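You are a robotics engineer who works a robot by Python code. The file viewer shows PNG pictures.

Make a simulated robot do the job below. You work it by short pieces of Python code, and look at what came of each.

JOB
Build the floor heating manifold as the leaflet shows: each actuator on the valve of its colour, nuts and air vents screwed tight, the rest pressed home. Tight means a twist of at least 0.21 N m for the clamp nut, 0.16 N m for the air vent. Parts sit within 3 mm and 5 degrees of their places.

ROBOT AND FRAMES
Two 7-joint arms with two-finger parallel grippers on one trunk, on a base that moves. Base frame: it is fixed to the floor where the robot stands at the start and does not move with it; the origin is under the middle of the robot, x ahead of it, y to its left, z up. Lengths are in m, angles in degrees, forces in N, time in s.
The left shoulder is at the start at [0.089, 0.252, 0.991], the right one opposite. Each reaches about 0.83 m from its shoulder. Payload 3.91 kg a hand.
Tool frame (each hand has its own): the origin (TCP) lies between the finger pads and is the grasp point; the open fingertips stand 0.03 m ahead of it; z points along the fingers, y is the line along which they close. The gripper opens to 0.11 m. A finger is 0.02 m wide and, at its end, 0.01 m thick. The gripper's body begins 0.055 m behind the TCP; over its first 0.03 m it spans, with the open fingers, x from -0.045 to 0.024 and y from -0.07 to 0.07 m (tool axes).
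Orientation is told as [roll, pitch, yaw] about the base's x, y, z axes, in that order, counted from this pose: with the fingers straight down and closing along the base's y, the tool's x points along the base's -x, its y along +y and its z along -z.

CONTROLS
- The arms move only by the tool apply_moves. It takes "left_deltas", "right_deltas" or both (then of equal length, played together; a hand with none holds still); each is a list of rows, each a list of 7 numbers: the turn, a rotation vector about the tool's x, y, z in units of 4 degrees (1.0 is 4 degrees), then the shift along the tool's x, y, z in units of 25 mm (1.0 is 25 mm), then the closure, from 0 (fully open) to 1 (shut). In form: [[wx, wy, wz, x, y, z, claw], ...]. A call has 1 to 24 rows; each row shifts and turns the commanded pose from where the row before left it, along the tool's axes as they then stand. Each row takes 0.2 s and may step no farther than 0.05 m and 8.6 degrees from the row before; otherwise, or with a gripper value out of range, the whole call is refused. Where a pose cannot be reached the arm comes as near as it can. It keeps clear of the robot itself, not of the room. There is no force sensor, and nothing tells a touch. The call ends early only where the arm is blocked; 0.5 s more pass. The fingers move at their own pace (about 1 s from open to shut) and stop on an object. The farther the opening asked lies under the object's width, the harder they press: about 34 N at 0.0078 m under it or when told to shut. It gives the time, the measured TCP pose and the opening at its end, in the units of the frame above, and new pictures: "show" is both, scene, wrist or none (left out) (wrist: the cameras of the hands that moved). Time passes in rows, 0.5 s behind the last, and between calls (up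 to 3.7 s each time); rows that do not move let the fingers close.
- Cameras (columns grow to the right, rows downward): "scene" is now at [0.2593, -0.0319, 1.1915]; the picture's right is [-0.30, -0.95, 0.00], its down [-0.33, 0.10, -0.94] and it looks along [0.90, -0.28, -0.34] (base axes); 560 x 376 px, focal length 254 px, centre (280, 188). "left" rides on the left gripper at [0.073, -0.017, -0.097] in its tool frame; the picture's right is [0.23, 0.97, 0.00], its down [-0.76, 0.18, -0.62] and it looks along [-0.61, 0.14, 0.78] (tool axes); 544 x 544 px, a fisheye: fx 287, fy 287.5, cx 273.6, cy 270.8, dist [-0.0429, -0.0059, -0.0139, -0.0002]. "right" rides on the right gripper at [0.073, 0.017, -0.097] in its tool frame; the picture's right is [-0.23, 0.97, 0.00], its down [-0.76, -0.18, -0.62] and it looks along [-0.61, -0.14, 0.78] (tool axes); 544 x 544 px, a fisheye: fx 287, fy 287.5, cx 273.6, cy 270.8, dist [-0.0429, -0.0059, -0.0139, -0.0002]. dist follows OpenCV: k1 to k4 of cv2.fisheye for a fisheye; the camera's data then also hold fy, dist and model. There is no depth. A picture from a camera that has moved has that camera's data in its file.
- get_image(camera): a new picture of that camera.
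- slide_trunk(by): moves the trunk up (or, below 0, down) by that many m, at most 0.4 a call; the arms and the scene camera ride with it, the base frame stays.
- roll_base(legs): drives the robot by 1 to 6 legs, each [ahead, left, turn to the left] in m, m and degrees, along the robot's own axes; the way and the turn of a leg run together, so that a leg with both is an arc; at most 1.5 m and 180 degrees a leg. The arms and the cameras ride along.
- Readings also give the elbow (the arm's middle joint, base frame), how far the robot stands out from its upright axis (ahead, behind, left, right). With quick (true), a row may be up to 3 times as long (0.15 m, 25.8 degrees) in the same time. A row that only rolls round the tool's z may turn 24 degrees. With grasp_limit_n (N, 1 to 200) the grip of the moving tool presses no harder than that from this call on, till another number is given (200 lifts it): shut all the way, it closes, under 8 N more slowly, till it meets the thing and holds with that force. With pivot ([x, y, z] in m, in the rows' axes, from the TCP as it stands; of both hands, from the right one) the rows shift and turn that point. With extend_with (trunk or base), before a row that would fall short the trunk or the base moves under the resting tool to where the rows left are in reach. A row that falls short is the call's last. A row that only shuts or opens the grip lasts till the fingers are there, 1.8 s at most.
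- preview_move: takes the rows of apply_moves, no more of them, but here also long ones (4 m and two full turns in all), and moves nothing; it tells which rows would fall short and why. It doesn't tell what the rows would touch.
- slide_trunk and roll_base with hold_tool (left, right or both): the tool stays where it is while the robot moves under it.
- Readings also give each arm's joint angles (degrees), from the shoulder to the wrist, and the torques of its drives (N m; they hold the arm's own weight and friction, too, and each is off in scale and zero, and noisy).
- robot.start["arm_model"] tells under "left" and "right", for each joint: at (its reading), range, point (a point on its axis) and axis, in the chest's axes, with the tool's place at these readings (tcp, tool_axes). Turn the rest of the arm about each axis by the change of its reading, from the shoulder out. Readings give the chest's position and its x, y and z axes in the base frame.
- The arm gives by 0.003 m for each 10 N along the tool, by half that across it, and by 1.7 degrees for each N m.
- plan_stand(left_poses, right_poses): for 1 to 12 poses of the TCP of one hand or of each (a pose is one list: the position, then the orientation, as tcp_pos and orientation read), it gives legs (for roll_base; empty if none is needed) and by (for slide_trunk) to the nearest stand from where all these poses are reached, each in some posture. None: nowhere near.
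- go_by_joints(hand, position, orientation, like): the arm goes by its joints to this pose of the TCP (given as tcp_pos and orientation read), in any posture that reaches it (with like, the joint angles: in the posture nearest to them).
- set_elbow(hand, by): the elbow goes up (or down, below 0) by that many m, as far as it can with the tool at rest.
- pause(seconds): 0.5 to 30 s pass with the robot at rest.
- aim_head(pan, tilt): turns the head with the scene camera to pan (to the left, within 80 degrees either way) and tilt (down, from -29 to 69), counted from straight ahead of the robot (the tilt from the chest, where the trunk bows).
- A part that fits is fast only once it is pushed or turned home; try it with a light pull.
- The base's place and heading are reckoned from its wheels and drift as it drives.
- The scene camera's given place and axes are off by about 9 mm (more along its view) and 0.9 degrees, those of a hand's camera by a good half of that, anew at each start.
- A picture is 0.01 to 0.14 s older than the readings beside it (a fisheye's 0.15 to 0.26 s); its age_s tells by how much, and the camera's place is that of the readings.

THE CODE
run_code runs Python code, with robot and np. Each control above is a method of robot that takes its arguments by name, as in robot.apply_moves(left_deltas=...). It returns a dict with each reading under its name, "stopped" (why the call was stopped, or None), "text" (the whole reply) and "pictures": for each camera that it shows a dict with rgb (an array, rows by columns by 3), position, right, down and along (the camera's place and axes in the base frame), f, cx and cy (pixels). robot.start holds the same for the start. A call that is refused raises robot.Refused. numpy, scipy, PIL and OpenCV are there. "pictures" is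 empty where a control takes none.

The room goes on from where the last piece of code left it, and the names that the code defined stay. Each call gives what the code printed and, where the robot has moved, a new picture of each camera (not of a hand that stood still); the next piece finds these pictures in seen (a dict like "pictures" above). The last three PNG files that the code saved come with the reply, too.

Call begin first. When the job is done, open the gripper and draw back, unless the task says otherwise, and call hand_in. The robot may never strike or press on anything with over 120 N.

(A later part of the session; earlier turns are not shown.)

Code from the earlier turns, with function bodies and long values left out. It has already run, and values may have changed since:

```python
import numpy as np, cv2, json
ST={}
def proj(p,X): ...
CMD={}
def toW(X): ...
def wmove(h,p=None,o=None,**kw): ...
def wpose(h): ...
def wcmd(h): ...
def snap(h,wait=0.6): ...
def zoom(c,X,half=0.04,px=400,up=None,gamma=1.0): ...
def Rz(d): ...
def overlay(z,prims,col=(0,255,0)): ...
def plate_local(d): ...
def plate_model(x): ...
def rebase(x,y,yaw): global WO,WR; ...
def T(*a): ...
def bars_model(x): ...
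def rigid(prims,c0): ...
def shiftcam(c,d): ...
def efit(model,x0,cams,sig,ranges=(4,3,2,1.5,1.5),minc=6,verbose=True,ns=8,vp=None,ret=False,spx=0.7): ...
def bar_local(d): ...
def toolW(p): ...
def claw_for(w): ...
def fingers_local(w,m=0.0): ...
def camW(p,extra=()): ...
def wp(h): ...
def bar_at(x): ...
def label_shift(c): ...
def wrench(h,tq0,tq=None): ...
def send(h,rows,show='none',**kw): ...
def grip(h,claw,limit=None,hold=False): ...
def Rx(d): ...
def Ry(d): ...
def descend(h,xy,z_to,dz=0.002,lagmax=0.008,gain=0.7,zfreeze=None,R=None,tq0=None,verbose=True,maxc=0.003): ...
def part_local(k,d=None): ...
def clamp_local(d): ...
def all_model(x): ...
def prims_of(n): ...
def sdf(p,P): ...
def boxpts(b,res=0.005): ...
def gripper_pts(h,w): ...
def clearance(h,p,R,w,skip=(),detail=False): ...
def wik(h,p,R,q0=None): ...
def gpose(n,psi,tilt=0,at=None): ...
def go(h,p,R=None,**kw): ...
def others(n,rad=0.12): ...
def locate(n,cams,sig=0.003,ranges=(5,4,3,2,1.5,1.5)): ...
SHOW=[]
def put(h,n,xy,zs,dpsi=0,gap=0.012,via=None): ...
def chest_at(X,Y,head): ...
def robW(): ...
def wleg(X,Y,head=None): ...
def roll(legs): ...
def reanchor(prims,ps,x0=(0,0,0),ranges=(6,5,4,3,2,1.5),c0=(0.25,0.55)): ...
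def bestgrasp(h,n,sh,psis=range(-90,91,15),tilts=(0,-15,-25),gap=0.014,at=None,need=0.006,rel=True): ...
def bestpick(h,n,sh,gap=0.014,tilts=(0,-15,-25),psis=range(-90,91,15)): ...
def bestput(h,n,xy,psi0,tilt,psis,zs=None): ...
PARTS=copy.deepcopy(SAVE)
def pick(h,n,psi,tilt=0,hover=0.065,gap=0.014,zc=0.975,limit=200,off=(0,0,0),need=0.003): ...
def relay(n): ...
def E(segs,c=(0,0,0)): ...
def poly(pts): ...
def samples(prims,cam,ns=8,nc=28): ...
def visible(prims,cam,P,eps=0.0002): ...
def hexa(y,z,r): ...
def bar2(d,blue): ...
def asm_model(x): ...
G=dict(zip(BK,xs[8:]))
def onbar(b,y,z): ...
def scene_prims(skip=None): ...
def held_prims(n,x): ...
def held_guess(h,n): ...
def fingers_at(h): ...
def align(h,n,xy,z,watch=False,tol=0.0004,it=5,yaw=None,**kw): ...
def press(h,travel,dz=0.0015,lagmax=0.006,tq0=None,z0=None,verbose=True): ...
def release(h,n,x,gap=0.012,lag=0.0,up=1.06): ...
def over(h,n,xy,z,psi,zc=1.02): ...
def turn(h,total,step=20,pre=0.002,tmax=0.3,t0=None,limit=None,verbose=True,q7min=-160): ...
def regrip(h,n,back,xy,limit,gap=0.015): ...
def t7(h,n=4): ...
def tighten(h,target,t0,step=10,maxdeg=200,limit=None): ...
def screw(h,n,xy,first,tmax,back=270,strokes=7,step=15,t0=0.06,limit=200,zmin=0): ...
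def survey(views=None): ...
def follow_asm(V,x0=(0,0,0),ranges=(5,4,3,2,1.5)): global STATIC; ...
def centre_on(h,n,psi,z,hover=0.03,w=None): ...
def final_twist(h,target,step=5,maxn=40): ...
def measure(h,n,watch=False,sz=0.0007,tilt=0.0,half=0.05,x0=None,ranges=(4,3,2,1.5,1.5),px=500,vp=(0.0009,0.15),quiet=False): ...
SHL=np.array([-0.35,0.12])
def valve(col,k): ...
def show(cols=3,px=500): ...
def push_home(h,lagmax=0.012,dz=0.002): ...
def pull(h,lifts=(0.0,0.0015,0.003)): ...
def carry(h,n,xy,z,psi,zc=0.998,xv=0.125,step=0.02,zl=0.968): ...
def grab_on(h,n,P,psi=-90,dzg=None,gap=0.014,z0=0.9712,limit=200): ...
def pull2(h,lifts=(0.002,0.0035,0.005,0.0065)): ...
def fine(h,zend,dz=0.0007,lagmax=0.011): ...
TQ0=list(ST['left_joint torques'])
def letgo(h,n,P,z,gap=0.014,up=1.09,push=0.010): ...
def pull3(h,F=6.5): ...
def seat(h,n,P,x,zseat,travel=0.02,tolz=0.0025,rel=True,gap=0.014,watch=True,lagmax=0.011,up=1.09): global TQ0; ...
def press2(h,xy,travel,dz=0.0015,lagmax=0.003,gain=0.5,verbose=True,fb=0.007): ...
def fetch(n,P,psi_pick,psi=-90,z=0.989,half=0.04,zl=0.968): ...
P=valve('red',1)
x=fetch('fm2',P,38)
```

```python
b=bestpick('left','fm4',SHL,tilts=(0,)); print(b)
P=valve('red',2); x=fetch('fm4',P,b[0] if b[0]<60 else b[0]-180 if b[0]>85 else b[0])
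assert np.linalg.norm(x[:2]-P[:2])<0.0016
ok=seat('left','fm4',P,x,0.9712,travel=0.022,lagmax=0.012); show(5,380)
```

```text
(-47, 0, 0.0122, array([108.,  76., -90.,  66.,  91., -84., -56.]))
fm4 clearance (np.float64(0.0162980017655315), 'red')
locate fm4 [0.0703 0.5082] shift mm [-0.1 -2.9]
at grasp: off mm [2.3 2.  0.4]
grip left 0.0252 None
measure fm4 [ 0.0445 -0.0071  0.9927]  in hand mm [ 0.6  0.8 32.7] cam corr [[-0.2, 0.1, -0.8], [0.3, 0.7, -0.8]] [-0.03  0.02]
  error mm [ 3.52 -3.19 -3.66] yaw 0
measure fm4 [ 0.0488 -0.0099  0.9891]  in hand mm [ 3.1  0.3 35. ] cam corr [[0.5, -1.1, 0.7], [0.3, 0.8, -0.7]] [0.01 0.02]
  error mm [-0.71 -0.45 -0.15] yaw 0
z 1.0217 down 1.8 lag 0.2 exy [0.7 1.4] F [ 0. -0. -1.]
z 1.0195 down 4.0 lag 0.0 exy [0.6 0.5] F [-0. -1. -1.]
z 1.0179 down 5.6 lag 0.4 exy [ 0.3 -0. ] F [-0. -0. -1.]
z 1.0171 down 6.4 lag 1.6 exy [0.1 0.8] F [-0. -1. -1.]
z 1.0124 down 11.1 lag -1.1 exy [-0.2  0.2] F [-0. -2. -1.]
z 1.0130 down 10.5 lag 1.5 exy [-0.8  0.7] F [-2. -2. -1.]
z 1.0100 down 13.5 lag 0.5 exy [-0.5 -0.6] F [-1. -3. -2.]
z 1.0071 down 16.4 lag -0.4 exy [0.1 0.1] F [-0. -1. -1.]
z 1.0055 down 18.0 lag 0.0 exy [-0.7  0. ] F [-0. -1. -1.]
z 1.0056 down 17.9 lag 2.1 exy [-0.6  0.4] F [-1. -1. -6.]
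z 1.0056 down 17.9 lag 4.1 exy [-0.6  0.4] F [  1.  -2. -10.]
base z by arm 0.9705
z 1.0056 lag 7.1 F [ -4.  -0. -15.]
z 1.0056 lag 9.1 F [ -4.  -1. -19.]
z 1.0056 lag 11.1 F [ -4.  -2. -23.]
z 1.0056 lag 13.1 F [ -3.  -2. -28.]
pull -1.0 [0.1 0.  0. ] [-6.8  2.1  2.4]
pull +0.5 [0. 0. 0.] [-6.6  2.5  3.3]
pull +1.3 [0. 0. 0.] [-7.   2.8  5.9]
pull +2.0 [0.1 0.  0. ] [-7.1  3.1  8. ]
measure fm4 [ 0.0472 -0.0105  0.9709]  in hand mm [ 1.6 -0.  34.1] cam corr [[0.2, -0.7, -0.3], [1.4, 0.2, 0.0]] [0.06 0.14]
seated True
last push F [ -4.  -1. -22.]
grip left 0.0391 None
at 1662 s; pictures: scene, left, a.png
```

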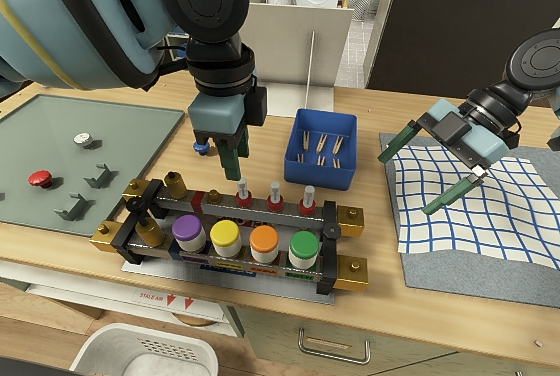

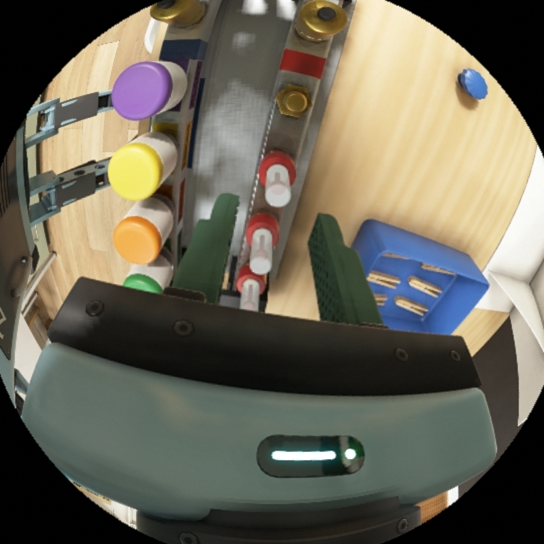

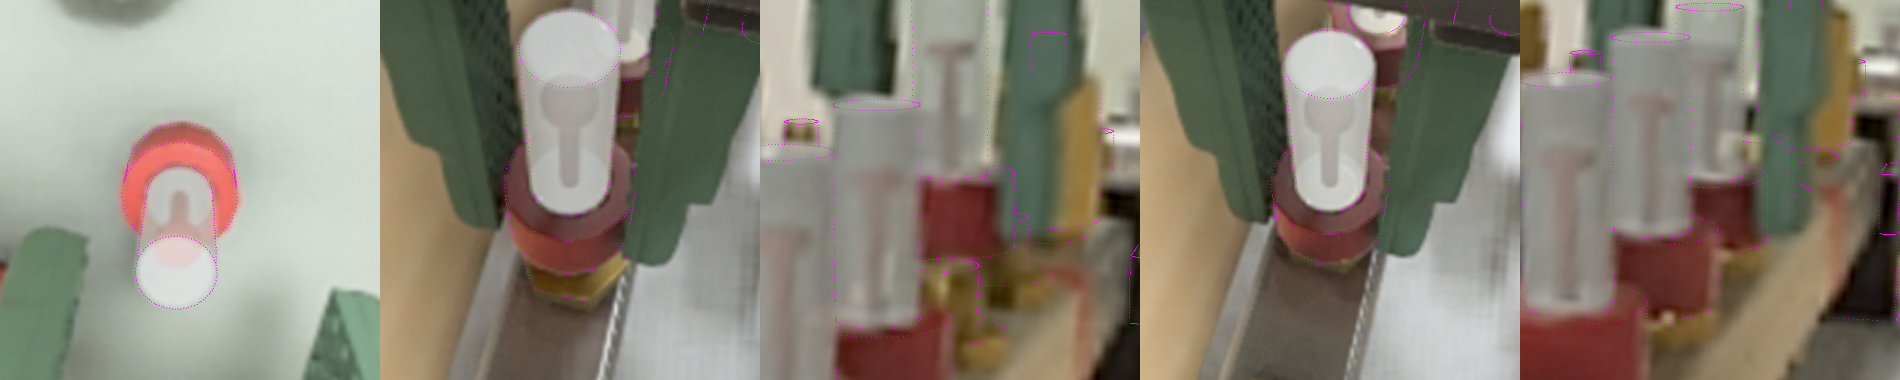

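```python
b=bestpick('left','fm3',SHL,tilts=(0,)); print(b)
P=valve('red',3); x=fetch('fm3',P,b[0])
assert np.linalg.norm(x[:2]-P[:2])<0.0016
ok=seat('left','fm3',P,x,0.9712,travel=0.022,lagmax=0.012); show(5,380)
import os; print([f for f in os.listdir('.') if f.endswith('.png')])
```

```text
(23, 0, np.float64(0.0107), array([106.,  80., -90.,  52.,  93., -84.,  -3.]))
fm3 clearance (np.float64(0.011195713518370051), 'th2')
locate fm3 [0.0125 0.6029] shift mm [ 2.2 -2.6]
at grasp: off mm [ 1.8  2.5 -1.3]
grip left 0.0267 None
measure fm3 [0.0456 0.0484 0.9914]  in hand mm [ 3.1 -0.7 33.1] cam corr [[0.5, -1.0, -0.2], [1.2, 0.5, -1.2]] [-0.13  0.03]
  error mm [ 2.39 -2.42 -2.39] yaw 0
measure fm3 [0.0479 0.0461 0.9884]  in hand mm [ 2.8 -0.6 33.2] cam corr [[1.3, -0.9, 0.3], [1.2, 0.6, -1.1]] [-0.1   0.03]
  error mm [ 0.12 -0.15  0.58] yaw 0
z 1.0208 down 0.8 lag 1.2 exy [ 0.7 -0.5] F [ 0. -0. -1.]
z 1.0196 down 2.0 lag 2.0 exy [-0.2 -1.1] F [ 0. -0. -0.]
z 1.0171 down 4.5 lag 1.5 exy [-0.   0.3] F [-0.  1. -2.]
z 1.0137 down 7.9 lag 0.1 exy [ 0.4 -1.8] F [-1.  1. -1.]
z 1.0137 down 7.9 lag 2.1 exy [ 0.8 -2. ] F [-1.  2. -2.]
z 1.0109 down 10.7 lag 1.3 exy [-0.3 -1.7] F [ 1.  1. -1.]
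z 1.0074 down 14.2 lag -0.2 exy [ 0.3 -1.1] F [-0.  2. -1.]
z 1.0074 down 14.2 lag 1.8 exy [ 0.2 -1.5] F [ 0.  1. -1.]
z 1.0052 down 16.4 lag 1.6 exy [ 0.1 -1.1] F [ 0.  0. -0.]
z 1.0053 down 16.3 lag 3.7 exy [-0.1 -1.6] F [ 1. -0. -6.]
z 1.0053 down 16.3 lag 5.7 exy [-0.1 -1.6] F [  1.   0. -10.]
base z by arm 0.9720
z 1.0052 lag 7.3 F [ -1.  -0. -17.]
z 1.0052 lag 9.3 F [ -3.  -1. -21.]
z 1.0051 lag 11.2 F [ -3.  -2. -25.]
z 1.0051 lag 13.2 F [ -2.  -2. -27.]
pull -1.0 [ 0.1  0.1 -0.1] [-3.   1.7 -0.3]
pull +0.5 [ 0.1  0.1 -0.1] [-4.   3.9  4.3]
pull +1.3 [ 0.1  0.1 -0.1] [-4.8  5.1  6.8]
measure fm3 [0.0477 0.0458 0.9715]  in hand mm [ 3.4 -0.3 33.1] cam corr [[0.4, -0.4, 0.0], [1.3, 0.6, -0.5]] [-0.05  0.05]
seated True
last push F [ -2.   2. -21.]
grip left 0.0409 None
['a.png', 'b.png']
at 1701 s; pictures: scene, left, a.png
```

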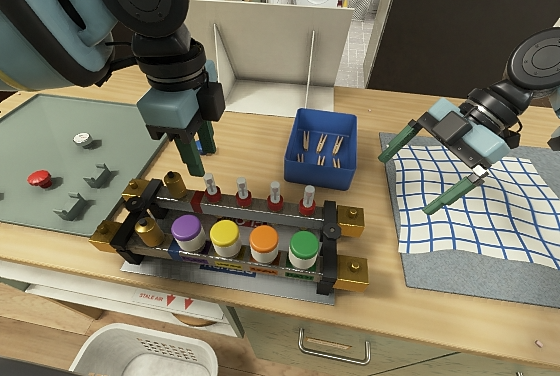

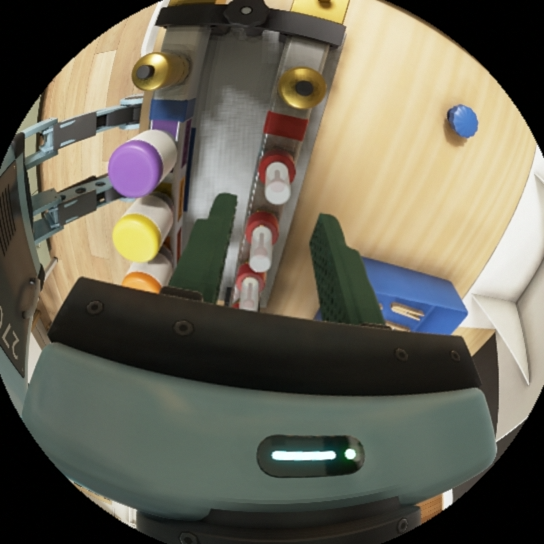

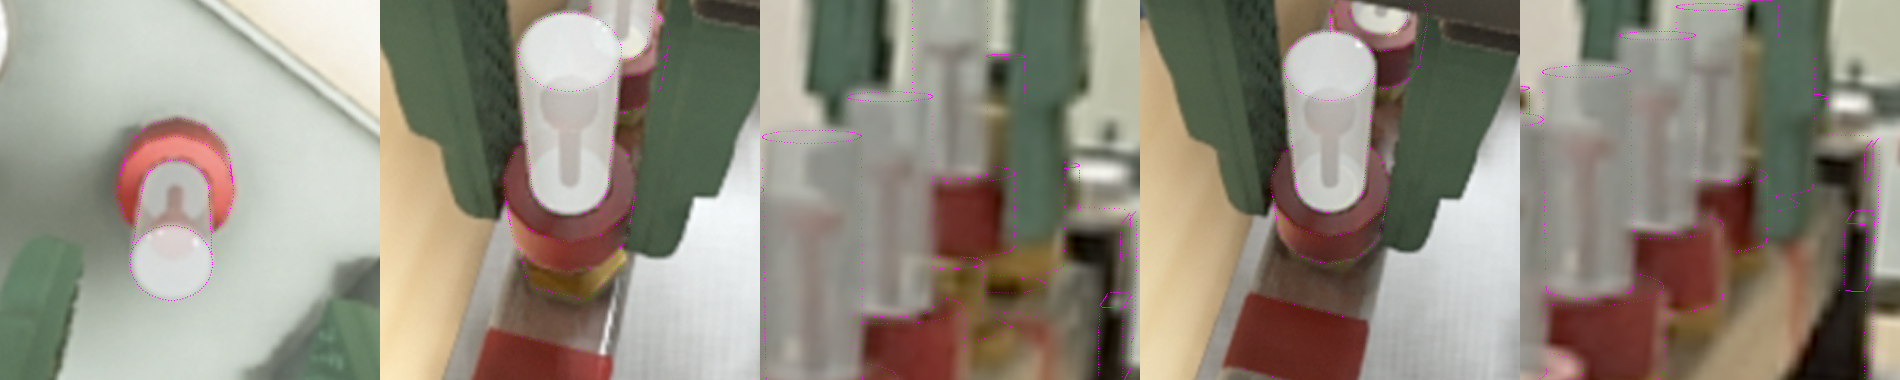

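```python
go('right',[0.10,-0.33,1.06],[0,-35,110],step=0.025)
go('right',[0.0,-0.39,1.03],[0,-35,90],step=0.025)
def endpin(col,e): return onbar(col,G[e],0.0504)
P=endpin('blue','e1'); print(P, endpin('red','e1'),endpin('blue','e2'),endpin('red','e2'))
for n in('blue','red','th1','th2'): print(n,PARTS[n]['p'],bestpick('left',n,SHL,tilts=(0,)))
go('left',[0.16,0.10,1.09],[0,0,-90],step=0.03)
pick('left','blue',-90,zc=0.96)
carry('left','blue',P[:2],0.990,-90,zl=0.96)
x=align('left','blue',P[:2],0.988,watch=True,tol=0.0012,it=3,ranges=(3,2,1.5,1.5),half=0.04)
print(wpose('left'),ST['left_joint angles']); show(3,450)
```

```text
[-0.0489 -0.2021  0.9834] [ 0.0482 -0.2016  0.9834] [-0.0484  0.2     0.9834] [0.0479 0.2005 0.9834]
blue [0.23   0.1461 0.8995] (3, 0, 0.014, array([109.,  34., -89.,  63.,  87., -87.,  33.]))
red [0.0688 0.4489 0.903 ] (38, 0, 0.014, array([109.,  78., -91.,  80.,  90., -85.,  42.]))
th1 [0.201  0.4411 0.903 ] (30, 0, 0.014, array([110.,  46., -90.,  31.,  91., -86.,  16.]))
th2 [0.008  0.5382 0.903 ] (4, 0, 0.0131, array([110.,  86., -92.,  74.,  91., -84.,  -6.]))
blue clearance (np.float64(0.08611024162790706), 'cl2')
locate blue [0.2307 0.148 ] shift mm [0.7 1.9]
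at grasp: off mm [-0.6 -1.   0.1]
grip left 0.036 None
measure blue [-0.0543 -0.1992  0.9912]  in hand mm [ 1.6 -1.3 37.4] cam corr [[0.0, -1.0, -1.1], [0.4, -2.2, -0.8]] [ 0.02 -0.04]
  error mm [ 5.42 -2.96 -3.2 ] yaw 0
Traceback (most recent call last):
  File "code155", line 9, in <module>
    x=align('left','blue',P[:2],0.988,watch=True,tol=0.0012,it=3,ranges=(3,2,1.5,1.5),half=0.04)
  File "code91", line 11, in align
    assert np.linalg.norm(e[:2])<0.006
           ^^^^^^^^^^^^^^^^^^^^^^^^^^^
AssertionError
at 1720 s; pictures: scene, right, left
```

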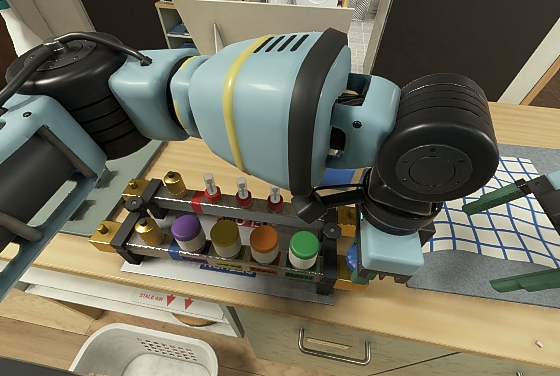

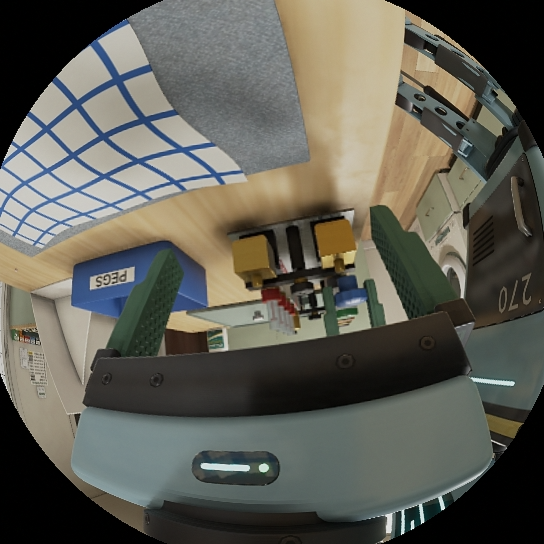

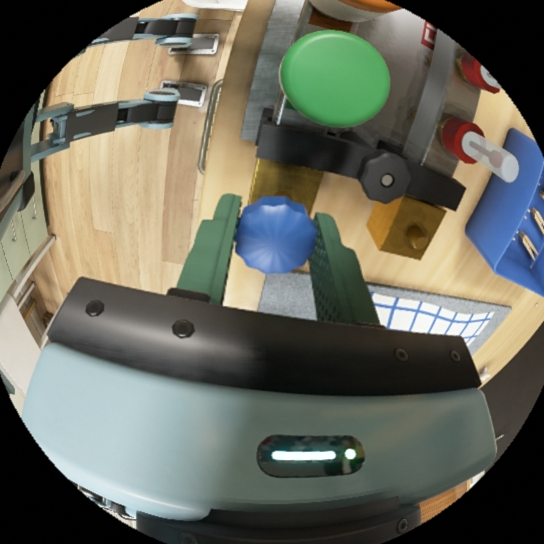

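```python
print(wpose('left'),wcmd('left'),PARTS['blue']['rel'])
pc=toW(CMD['left'][0]); go('left',pc+[0.003,-0.0015,0],step=0.004,hold=1)
x=align('left','blue',P[:2],0.988,watch=True,tol=0.0012,it=3,ranges=(3,2,1.5,1.5),half=0.04)
print(wpose('left'),wcmd('left'),ST['left_joint angles']); show(3,450)
```

```text
(array([-0.0527, -0.1992,  1.0295]), array([  0.    ,  -0.2   , -90.8166])) (array([-0.0489, -0.2032,  1.0281]), array([  0.,   0., -90.])) [0.001  0.     0.0381]
measure blue [-0.0504 -0.2028  0.9916]  in hand mm [ 0.6 -1.2 38.2] cam corr [[0.7, -1.2, 0.2], [0.4, -1.9, -0.1]] [ 0.01 -0.03]
  error mm [ 1.53  0.73 -3.62] yaw 0
measure blue [-0.0498 -0.199   0.987 ]  in hand mm [ 1.4 -1.5 38.5] cam corr [[0.2, -0.2, 0.2], [0.4, -1.8, 0.2]] [ 0.14 -0.04]
  error mm [ 0.99 -3.07  1.05] yaw 0
measure blue [-0.0487 -0.2067  0.9887]  in hand mm [ 0.9  0.3 37.6] cam corr [[-0.4, -1.7, -0.5], [0.6, -1.7, 0.3]] [ 0.07 -0.02]
  error mm [-0.18  4.61 -0.72] yaw 0
(array([-0.0483, -0.2053,  1.0266]), array([  0.    ,  -0.2   , -90.8166])) (array([-0.0433, -0.207 ,  1.0255]), array([  0.,   0., -90.])) [117.2, 3.0, -85.3, 103.7, 94.8, -93.7, 11.5]
at 1724 s; pictures: scene, left, a.png
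```

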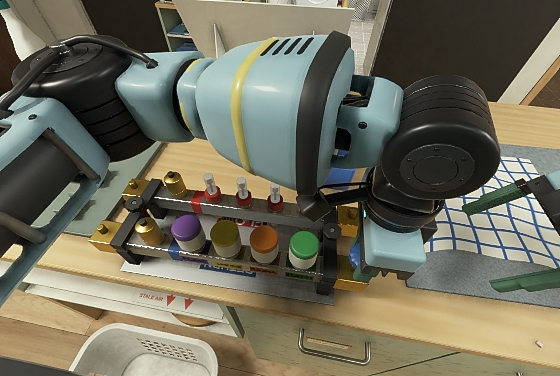

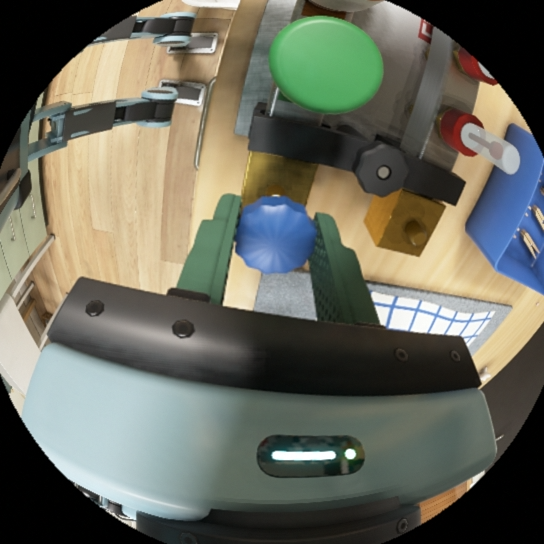

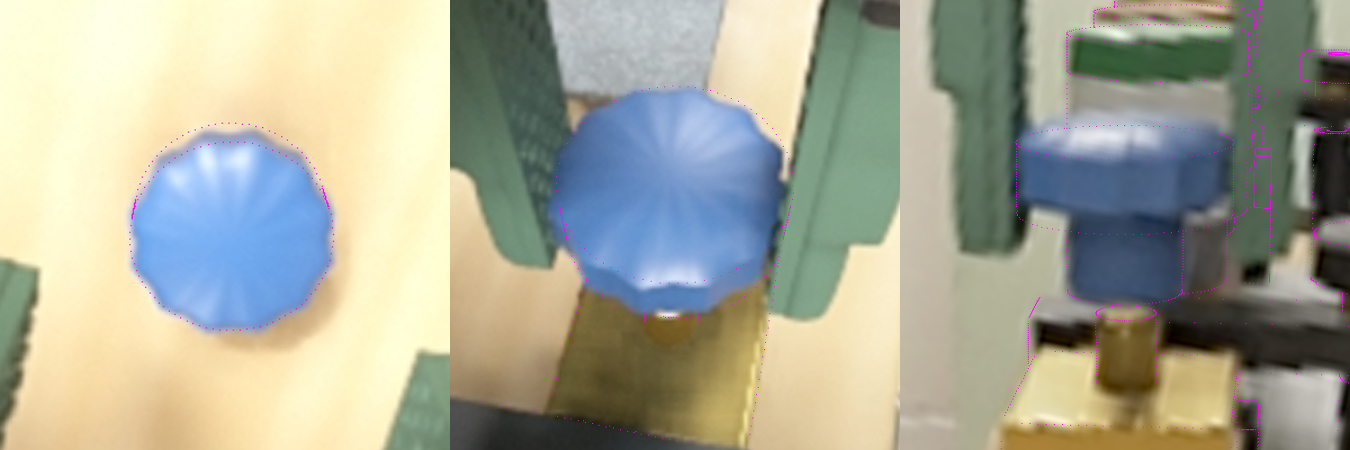

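```python
def servo(h,t,tol=0.0008,n=10,gain=0.45,verbose=True):
    for i in range(n):
        e=t-wpose(h)[0]
        if np.linalg.norm(e[:2])<tol and abs(e[2])<0.0015: break
        pc=toW(CMD[h][0]); wmove(h,pc+np.clip(gain*e*[1,1,0.6],-0.002,0.002),n=1,quiet=True)
        if verbose: print('servo',((wpose(h)[0]-t)*1000).round(1),'cmd',((toW(CMD[h][0])-t)*1000).round(1))
def align2(h,n,P,z,watch=True,tol=0.001,it=3,**kw):
    kw.setdefault('ranges',(3,2,1.5,1.5)); kw.setdefault('half',0.04)
    for i in range(it):
        k=len(SHOW); x=measure(h,n,watch,**kw); e=np.r_[P[:2]-x[:2],z-x[2]]; print('  error mm',(e*1000).round(2))
        if (np.linalg.norm(e[:2])<tol and abs(e[2])<0.002) or i==it-1: break
        del SHOW[k:]; assert np.linalg.norm(e[:2])<0.008
        servo(h,wpose(h)[0]+e)
    return x
x=align2('left','blue',P,0.9875); show(3,450)
```

```text
measure blue [-0.0487 -0.2065  0.9887]  in hand mm [ 0.9  0.2 37.5] cam corr [[-0.4, -1.5, -0.6], [0.5, -1.8, 0.2]] [ 0.03 -0.03]
  error mm [-0.16  4.42 -1.25]
servo [ 2.2 -1.4 -0.3] cmd [ 4.9 -4.3 -0.1]
servo [-0.2 -1.8  0.8] cmd [ 3.9 -3.6  0. ]
servo [ 0.2 -0.2  1.5] cmd [ 4.  -2.8 -0.2]
servo [0.6 0.5 0.7] cmd [ 4.  -2.7 -0.6]
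servo [-0.7  0.1 -0.5] cmd [ 3.7 -3.  -0.8]
measure blue [-0.0508 -0.199   0.9866]  in hand mm [ 2.1 -2.3 38.1] cam corr [[0.8, 0.0, -0.1], [0.4, -1.7, 0.4]] [ 0.2  -0.03]
  error mm [ 1.94 -3.08  0.88]
servo [-2.1  2.4 -1.6] cmd [ 3.4 -1.2 -1. ]
servo [-1.   1.2  0.3] cmd [ 4.4 -2.3 -0.6]
servo [ 0.9 -1.1  0.5] cmd [ 4.8 -2.8 -0.7]
servo [ 1.  -0.1 -0.5] cmd [ 4.5 -2.4 -0.8]
servo [ 1.1 -0.1 -0.5] cmd [ 4.  -2.3 -0.7]
servo [-1.3  0.5  1.5] cmd [ 3.5 -2.2 -0.6]
servo [-1.3  0.4  1.4] cmd [ 4.  -2.4 -1. ]
servo [-0.6 -1.4 -0.7] cmd [ 4.6 -2.6 -1.4]
servo [-0.7 -1.2 -0.5] cmd [ 4.9 -2.  -1.2]
servo [ 1.4  1.6 -0.2] cmd [ 5.2 -1.5 -1.1]
measure blue [-0.0472 -0.204   0.9872]  in hand mm [-0.3 -1.  37.3] cam corr [[0.1, -0.9, -0.9], [0.5, -1.6, 0.5]] [ 0.1  -0.02]
  error mm [-1.65  1.88  0.27]
at 1732 s; pictures: scene, a.png
```

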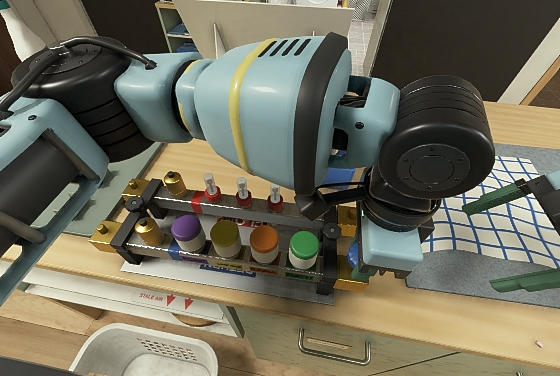

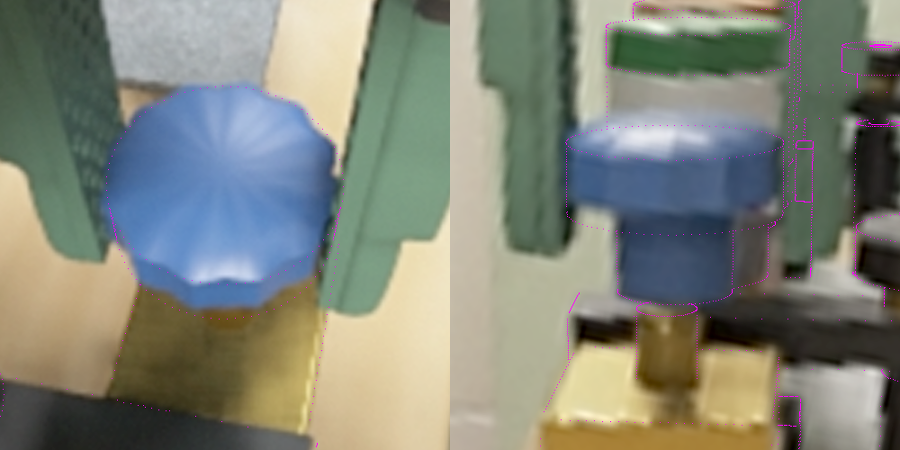

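```python
def align3(h,n,P,z,x=None,watch=True,tol=0.001,it=5,gain=0.6,**kw):
    kw.setdefault('ranges',(4,3,2,1.5,1.5)); kw.setdefault('half',0.04); kw.setdefault('vp',(0.0015,0.15))
    for i in range(it):
        k=len(SHOW); x=measure(h,n,watch,**kw); e=np.r_[P[:2]-x[:2],z-x[2]]; print('  error mm',(e*1000).round(2),'cmd',wcmd(h)[0])
        if (np.linalg.norm(e[:2])<tol and abs(e[2])<0.0015) or i==it-1: break
        del SHOW[k:]; assert np.linalg.norm(e[:2])<0.008
        go(h,toW(CMD[h][0])+gain*e,n=1)
    return x
x=align3('left','blue',P,0.986); show(3,450)
```

```text
measure blue [-0.0474 -0.2047  0.9874]  in hand mm [-0.9 -1.1 37.2] cam corr [[0.1, -1.0, -0.9], [0.4, -2.3, 0.6]] [ 0.13 -0.02]
  error mm [-1.46  2.56 -1.4 ] cmd [-0.042  -0.2053  1.0246]
measure blue [-0.0476 -0.203   0.9874]  in hand mm [-1.3 -0.8 37.7] cam corr [[0.7, -0.3, -0.2], [0.5, -2.4, 0.1]] [ 0.06 -0.02]
  error mm [-1.26  0.91 -1.37] cmd [-0.0429 -0.2038  1.0238]
measure blue [-0.0487 -0.2022  0.9864]  in hand mm [-0.5 -1.3 38.6] cam corr [[-0.4, -0.5, 0.4], [0.4, -2.4, 0.2]] [ 0.15 -0.02]
  error mm [-0.13  0.13 -0.41] cmd [-0.0436 -0.2033  1.023 ]
at 1735 s; pictures: scene, a.png
```

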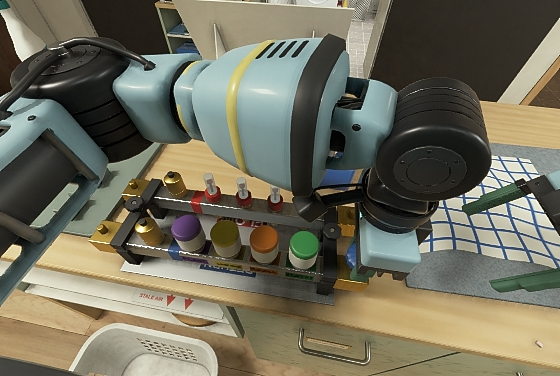

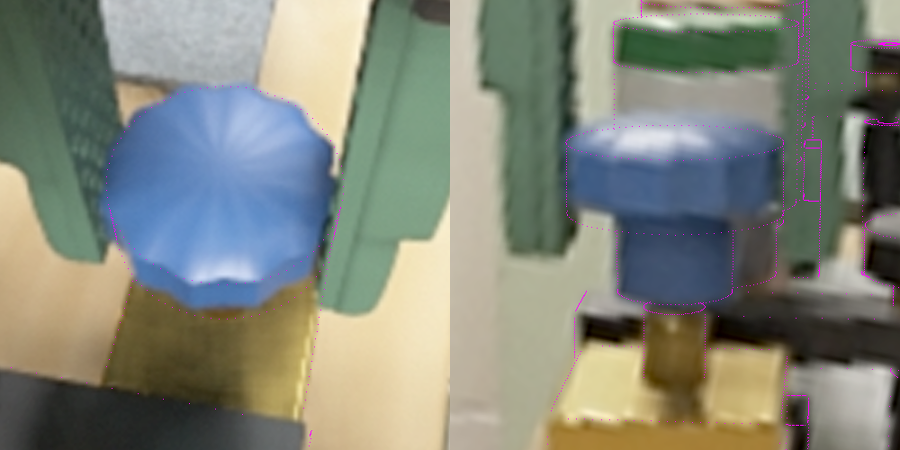

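```python
def seat(h,n,P,x,zseat,travel=0.02,tolz=0.0025,rel=True,gap=0.014,watch=True,lagmax=0.012,up=1.09,fb=0.0):
    global TQ0
    TQ0=list(ST[h+'_joint torques']); hxy=wpose(h)[0][:2]+0.8*(P[:2]-x[:2])
    if not fb: CMDxy=toW(CMD[h][0])+np.r_[0.6*(P[:2]-x[:2]),0]; go(h,CMDxy-[0,0,0.001],n=1)
    press2(h,hxy,travel,dz=0.002,lagmax=0.004,fb=fb if fb else -1)
    zb=wpose(h)[0][2]-PARTS[n]['dz']; print('base z by arm %.4f'%zb)
    if zb>zseat+0.006: print('NOT DOWN'); measure(h,n,watch,half=0.045,ranges=(3,2,1.5,1.5)); return False
    push_home(h,lagmax); held=pull3(h)
    xx=measure(h,n,watch,half=0.045,ranges=(3,2,1.5,1.5))
    ok=abs(xx[2]-zseat)<tolz and held and np.linalg.norm(xx[:2]-P[:2])<0.0025
    print('seated',ok)
    if ok and rel: letgo(h,n,P,zseat,gap=gap,up=up,push=0.012)
    return ok
ok=seat('left','blue',P,x,0.969,travel=0.02); show(3,450)
```

```text
z 1.0208 down 2.5 lag -0.5 exy [ 0.5 -0.2] F [-0.  0.  1.]
z 1.0175 down 5.8 lag -1.8 exy [-1.4 -0.1] F [0. 0. 1.]
z 1.0167 down 6.6 lag -0.6 exy [-0.5  0.6] F [-0.  0.  1.]
z 1.0148 down 8.5 lag -0.5 exy [-0.5  0.3] F [0. 0. 1.]
z 1.0136 down 9.7 lag 0.3 exy [-1.5  0.5] F [ 0. -0.  0.]
z 1.0106 down 12.7 lag -0.7 exy [-1.2  1.3] F [-0.  0.  1.]
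z 1.0081 down 15.2 lag -1.2 exy [-0.5  1.2] F [-0.  0.  1.]
z 1.0074 down 15.9 lag 0.1 exy [-0.3  0.9] F [ 1. -2. -3.]
z 1.0076 down 15.7 lag 2.3 exy [-0.5  1.3] F [ 0. -1. -8.]
z 1.0076 down 15.7 lag 4.3 exy [-0.5  1.3] F [ -0.  -1. -13.]
base z by arm 0.9695
z 1.0076 lag 7.6 F [  0.  -2. -19.]
z 1.0076 lag 9.6 F [  0.  -3. -24.]
z 1.0075 lag 11.5 F [  0.  -3. -28.]
z 1.0075 lag 13.5 F [  0.  -4. -33.]
pull -1.0 [ 0.1 -0.1  0.1] [-0.4 -0.3 -1.7]
pull +0.5 [ 0.1 -0.1  0.1] [-0.6  1.   4.8]
pull +1.3 [ 0.1 -0.1  0.1] [-0.3  0.9  6.9]
measure blue [-0.0485 -0.2017  0.9693]  in hand mm [-1.1 -1.8 39. ] cam corr [[1.0, -0.2, 0.5], [0.5, -1.5, 0.0]] [-0.13 -0.02]
seated True
last push F [  1.  -4. -27.]
grip left 0.0502 None
at 1748 s; pictures: scene, left, a.png
```

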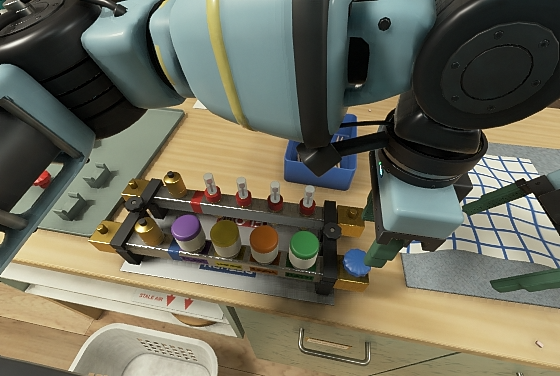

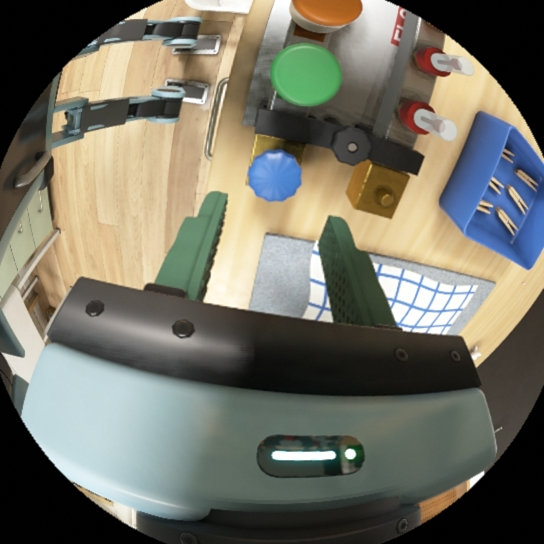

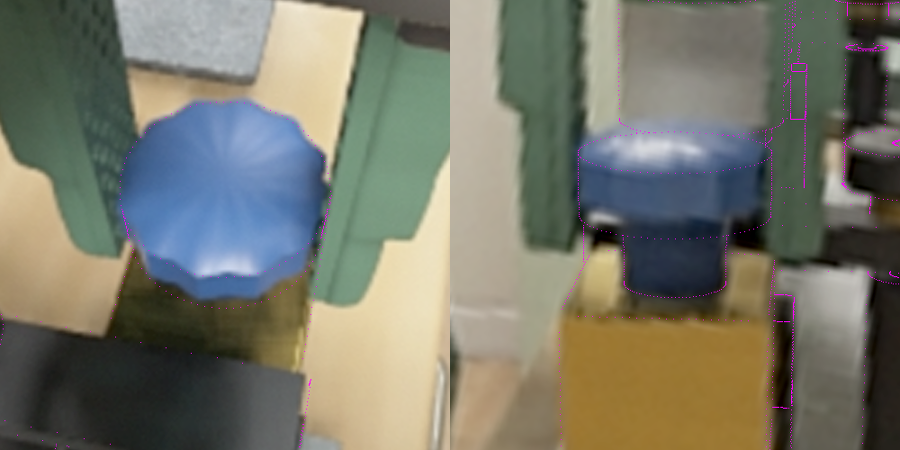

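```python
go('left',[0.11,-0.15,1.09],[0,0,-90],step=0.03)
go('left',[0.12,0.2,1.09],[0,0,-30],step=0.03)
b=bestpick('left','red',SHL,tilts=(0,)); print(b)
P=endpin('red','e1')
pick('left','red',b[0],zc=0.965)
carry('left','red',P[:2],0.990,-90,zl=0.965)
x=align3('left','red',P,0.9865,it=6); show(3,450)
```

```text
(38, 0, 0.014, array([106.,  78., -88.,  80.,  89., -85.,  42.]))
red clearance (np.float64(0.045121557220498314), 'th2')
locate red [0.0701 0.4486] shift mm [ 1.3 -0.2]
at grasp: off mm [1.4 0.4 0.6]
grip left 0.0362 None
measure red [ 0.0437 -0.2004  0.9904]  in hand mm [ 1.6  0.5 37.4] cam corr [[0.6, -1.5, -0.5], [-0.4, -2.6, -0.7]] [ 0.01 -0.09]
  error mm [ 4.45 -1.13 -3.9 ] cmd [ 0.0482 -0.2035  1.027 ]
measure red [ 0.0461 -0.2007  0.9889]  in hand mm [ 0.5 -1.9 38.1] cam corr [[0.9, 0.4, 0.3], [-0.5, -2.5, -0.9]] [ 0.18 -0.09]
  error mm [ 2.06 -0.87 -2.43] cmd [ 0.0509 -0.2042  1.0247]
measure red [ 0.0473 -0.2024  0.9875]  in hand mm [ 1.9 -0.4 37.4] cam corr [[0.5, -0.9, 0.0], [-0.4, -2.6, -0.7]] [ 0.08 -0.09]
  error mm [ 0.92  0.86 -1.01] cmd [ 0.0521 -0.2047  1.0232]
measure red [ 0.048  -0.2016  0.9861]  in hand mm [ 2.  -1.1 37.1] cam corr [[1.0, -1.6, -0.0], [-0.3, -2.5, -0.9]] [ 0.01 -0.09]
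  error mm [0.15 0.06 0.43] cmd [ 0.0526 -0.2042  1.0226]
at 1778 s; pictures: scene, left, a.png
```

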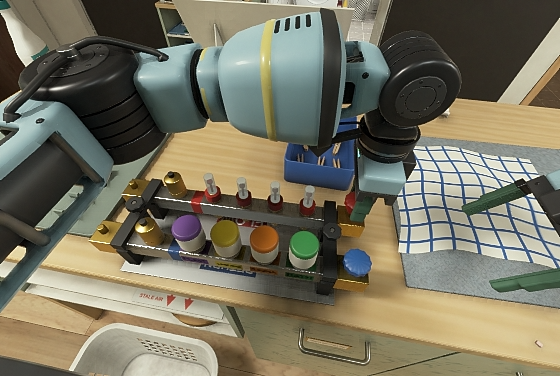

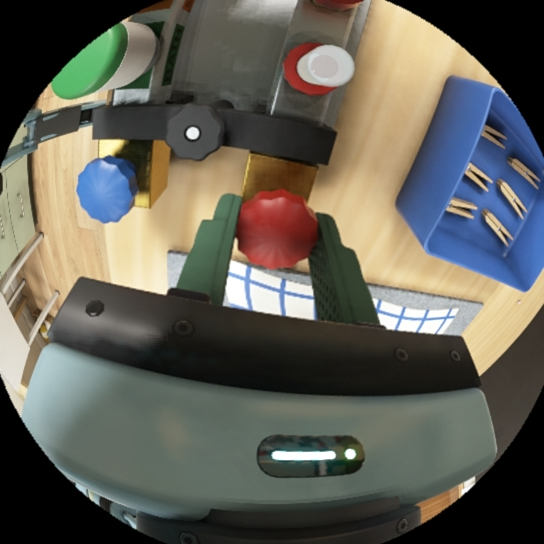

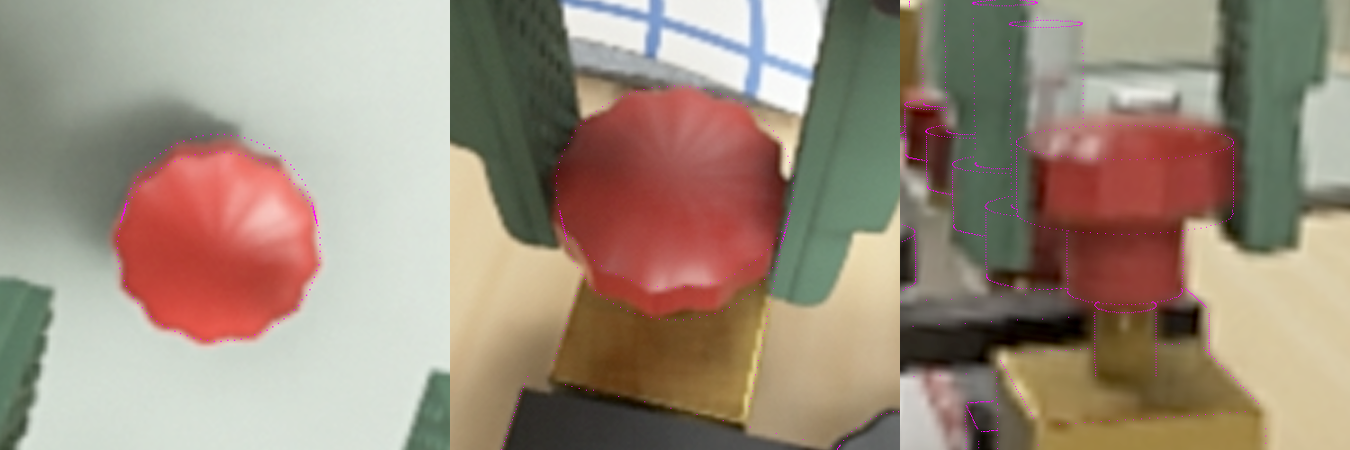

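```python
ok=seat('left','red',P,x,0.969,travel=0.02); show(3,450)
```

```text
z 1.0217 down -0.8 lag 2.8 exy [0.4 0.4] F [ 0. -0.  0.]
z 1.0201 down 0.8 lag 3.2 exy [-0.2 -0.3] F [0. 0. 0.]
z 1.0167 down 4.2 lag 1.8 exy [-0.  -0.1] F [0. 0. 0.]
z 1.0145 down 6.4 lag 1.6 exy [-1.   0.9] F [ 0.  2. -0.]
z 1.0124 down 8.5 lag 1.5 exy [-0.6 -0.4] F [ 0.  1. -0.]
z 1.0110 down 9.9 lag 2.1 exy [-1.9 -0.8] F [-0.  0.  1.]
z 1.0088 down 12.1 lag 1.9 exy [-1.3 -0.5] F [-0. -0. -0.]
z 1.0083 down 12.6 lag 3.4 exy [-0.7  1. ] F [-0.  0. -3.]
z 1.0085 down 12.4 lag 5.6 exy [-0.7  0.7] F [ 0. -1. -8.]
base z by arm 0.9715
z 1.0085 lag 6.9 F [ -0.  -1. -13.]
z 1.0085 lag 8.9 F [ -0.  -2. -17.]
z 1.0085 lag 10.9 F [ -0.  -2. -21.]
z 1.0085 lag 12.9 F [  0.  -2. -26.]
pull -1.0 [ 0.  -0.1  0. ] [-0.4  0.3  2.1]
pull +0.5 [ 0.  -0.1  0. ] [-0.9  0.7  6.6]
measure red [ 0.0478 -0.2002  0.9718]  in hand mm [ 1.6 -1.5 36.1] cam corr [[1.4, -0.2, -0.6], [-0.4, -1.5, -1.0]] [ 0.05 -0.1 ]
seated False
at 1786 s; pictures: scene, left, a.png
```

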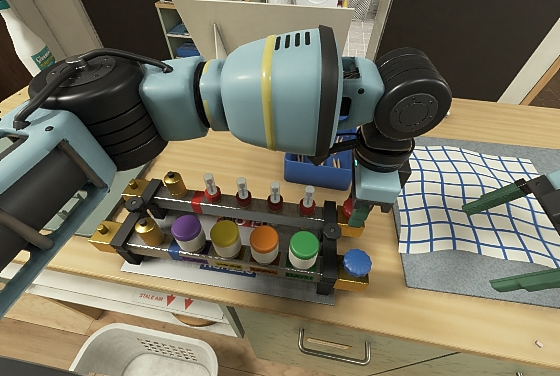

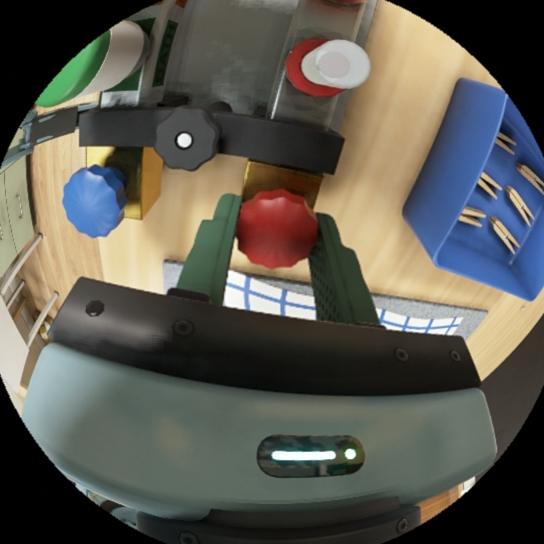

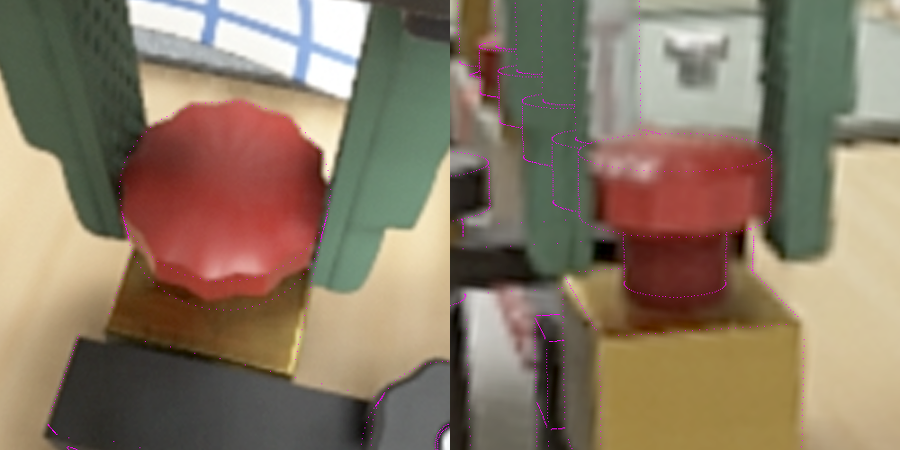

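```python
pm=wpose('left')[0]; pc=toW(CMD['left'][0]); go('left',[pc[0],pc[1],pm[2]-0.008],step=0.004)
push_home('left',0.016); held=pull3('left')
xx=measure('left','red',True,half=0.045,ranges=(3,2,1.5,1.5),x0=np.r_[P[:2],0.9695,0,0,0],sz=0.002)
c=camW(snap('right',0)); SHOW.append(zoom(c,np.array([0,-0.2,0.98]),0.085,900,gamma=0.7)); show(3,600)
```

```text
z 1.0085 lag 10.0 F [  1.  -3. -17.]
z 1.0085 lag 12.0 F [  1.  -3. -21.]
z 1.0085 lag 14.0 F [  3.  -3. -25.]
z 1.0085 lag 16.0 F [  2.  -4. -30.]
pull -1.0 [0.1 0.  0. ] [-0.2  0.4  5. ]
pull +0.5 [0.1 0.  0. ] [-0.5  0.6  7.2]
measure red [ 0.0475 -0.2021  0.9698]  in hand mm [-0.3 -2.  38.1] cam corr [[1.3, -0.3, -0.6], [-0.3, -1.5, -1.0]] [ 0.05 -0.1 ]
at 1791 s; pictures: scene, a.png
```

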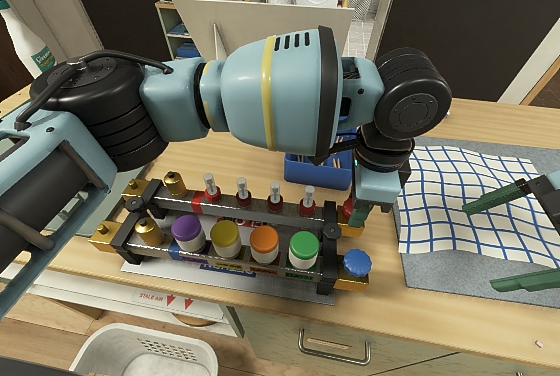

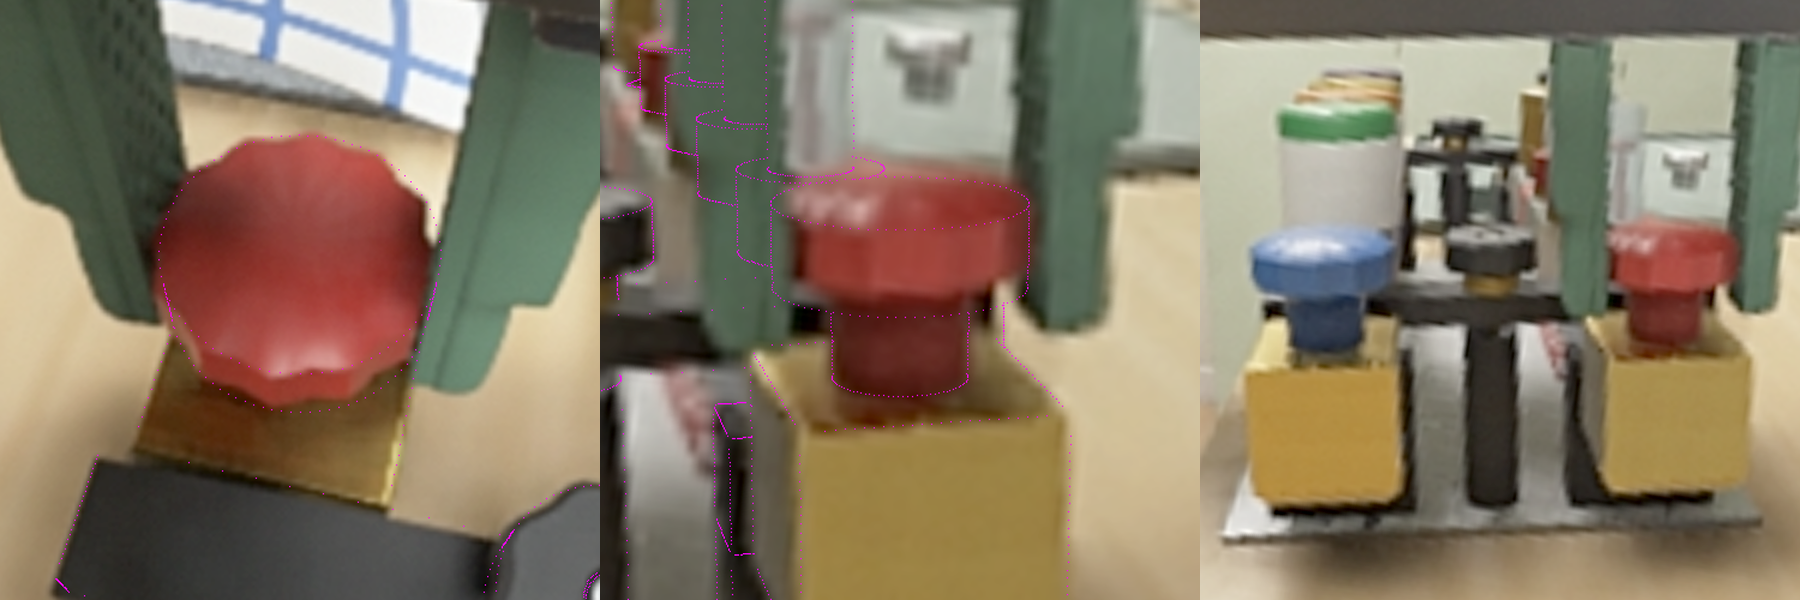

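```python
letgo('left','red',P,0.969,push=0.012)
go('left',[0.11,-0.1,1.09],[0,0,-90],step=0.03)
go('left',[0.17,0.40,1.07],[0,0,-90],step=0.03)
go('left',[0.201,0.441,1.01],[0,0,-90],step=0.02)
c=camW(snap('left')); 
def topview(c,p,half=0.025,px=500):
    g=np.linspace(-half,half,px); Yy,Xx=np.meshgrid(g,g)   # right=+Y, down=+X : as seen by a reader on the +X side
    Pp=np.c_[Xx.ravel()+p[0],Yy.ravel()+p[1],np.full(px*px,p[2])]; uv=proj(c,Pp).reshape(px,px,2).astype(np.float32)
    return cv2.remap(c['rgb'],uv[...,0],uv[...,1],cv2.INTER_CUBIC)
x,m=locate('th1',[c]); PARTS['th1']['p'][:2]=x[:2]
SHOW.append(topview(c,PARTS['th1']['p']+[0,0,0.0287]))
go('right',[0.10,-0.35,1.09],[0,-35,100],step=0.025)
go('right',[0.15,-0.10,1.09],[0,-35,112],step=0.025)
go('right',[0.15,-0.07,1.07],[0,-35,112],step=0.025)
show(3,500); print(ST['left_joint angles'])
```

```text
last push F [  1.  -3. -22.]
grip left 0.0504 None
locate th1 [0.1998 0.441 ] shift mm [-1.3 -0.1]
[114.2, 46.0, -81.1, 30.5, 82.2, -95.2, -105.3]
at 1807 s; pictures: scene, right, left, a.png
```

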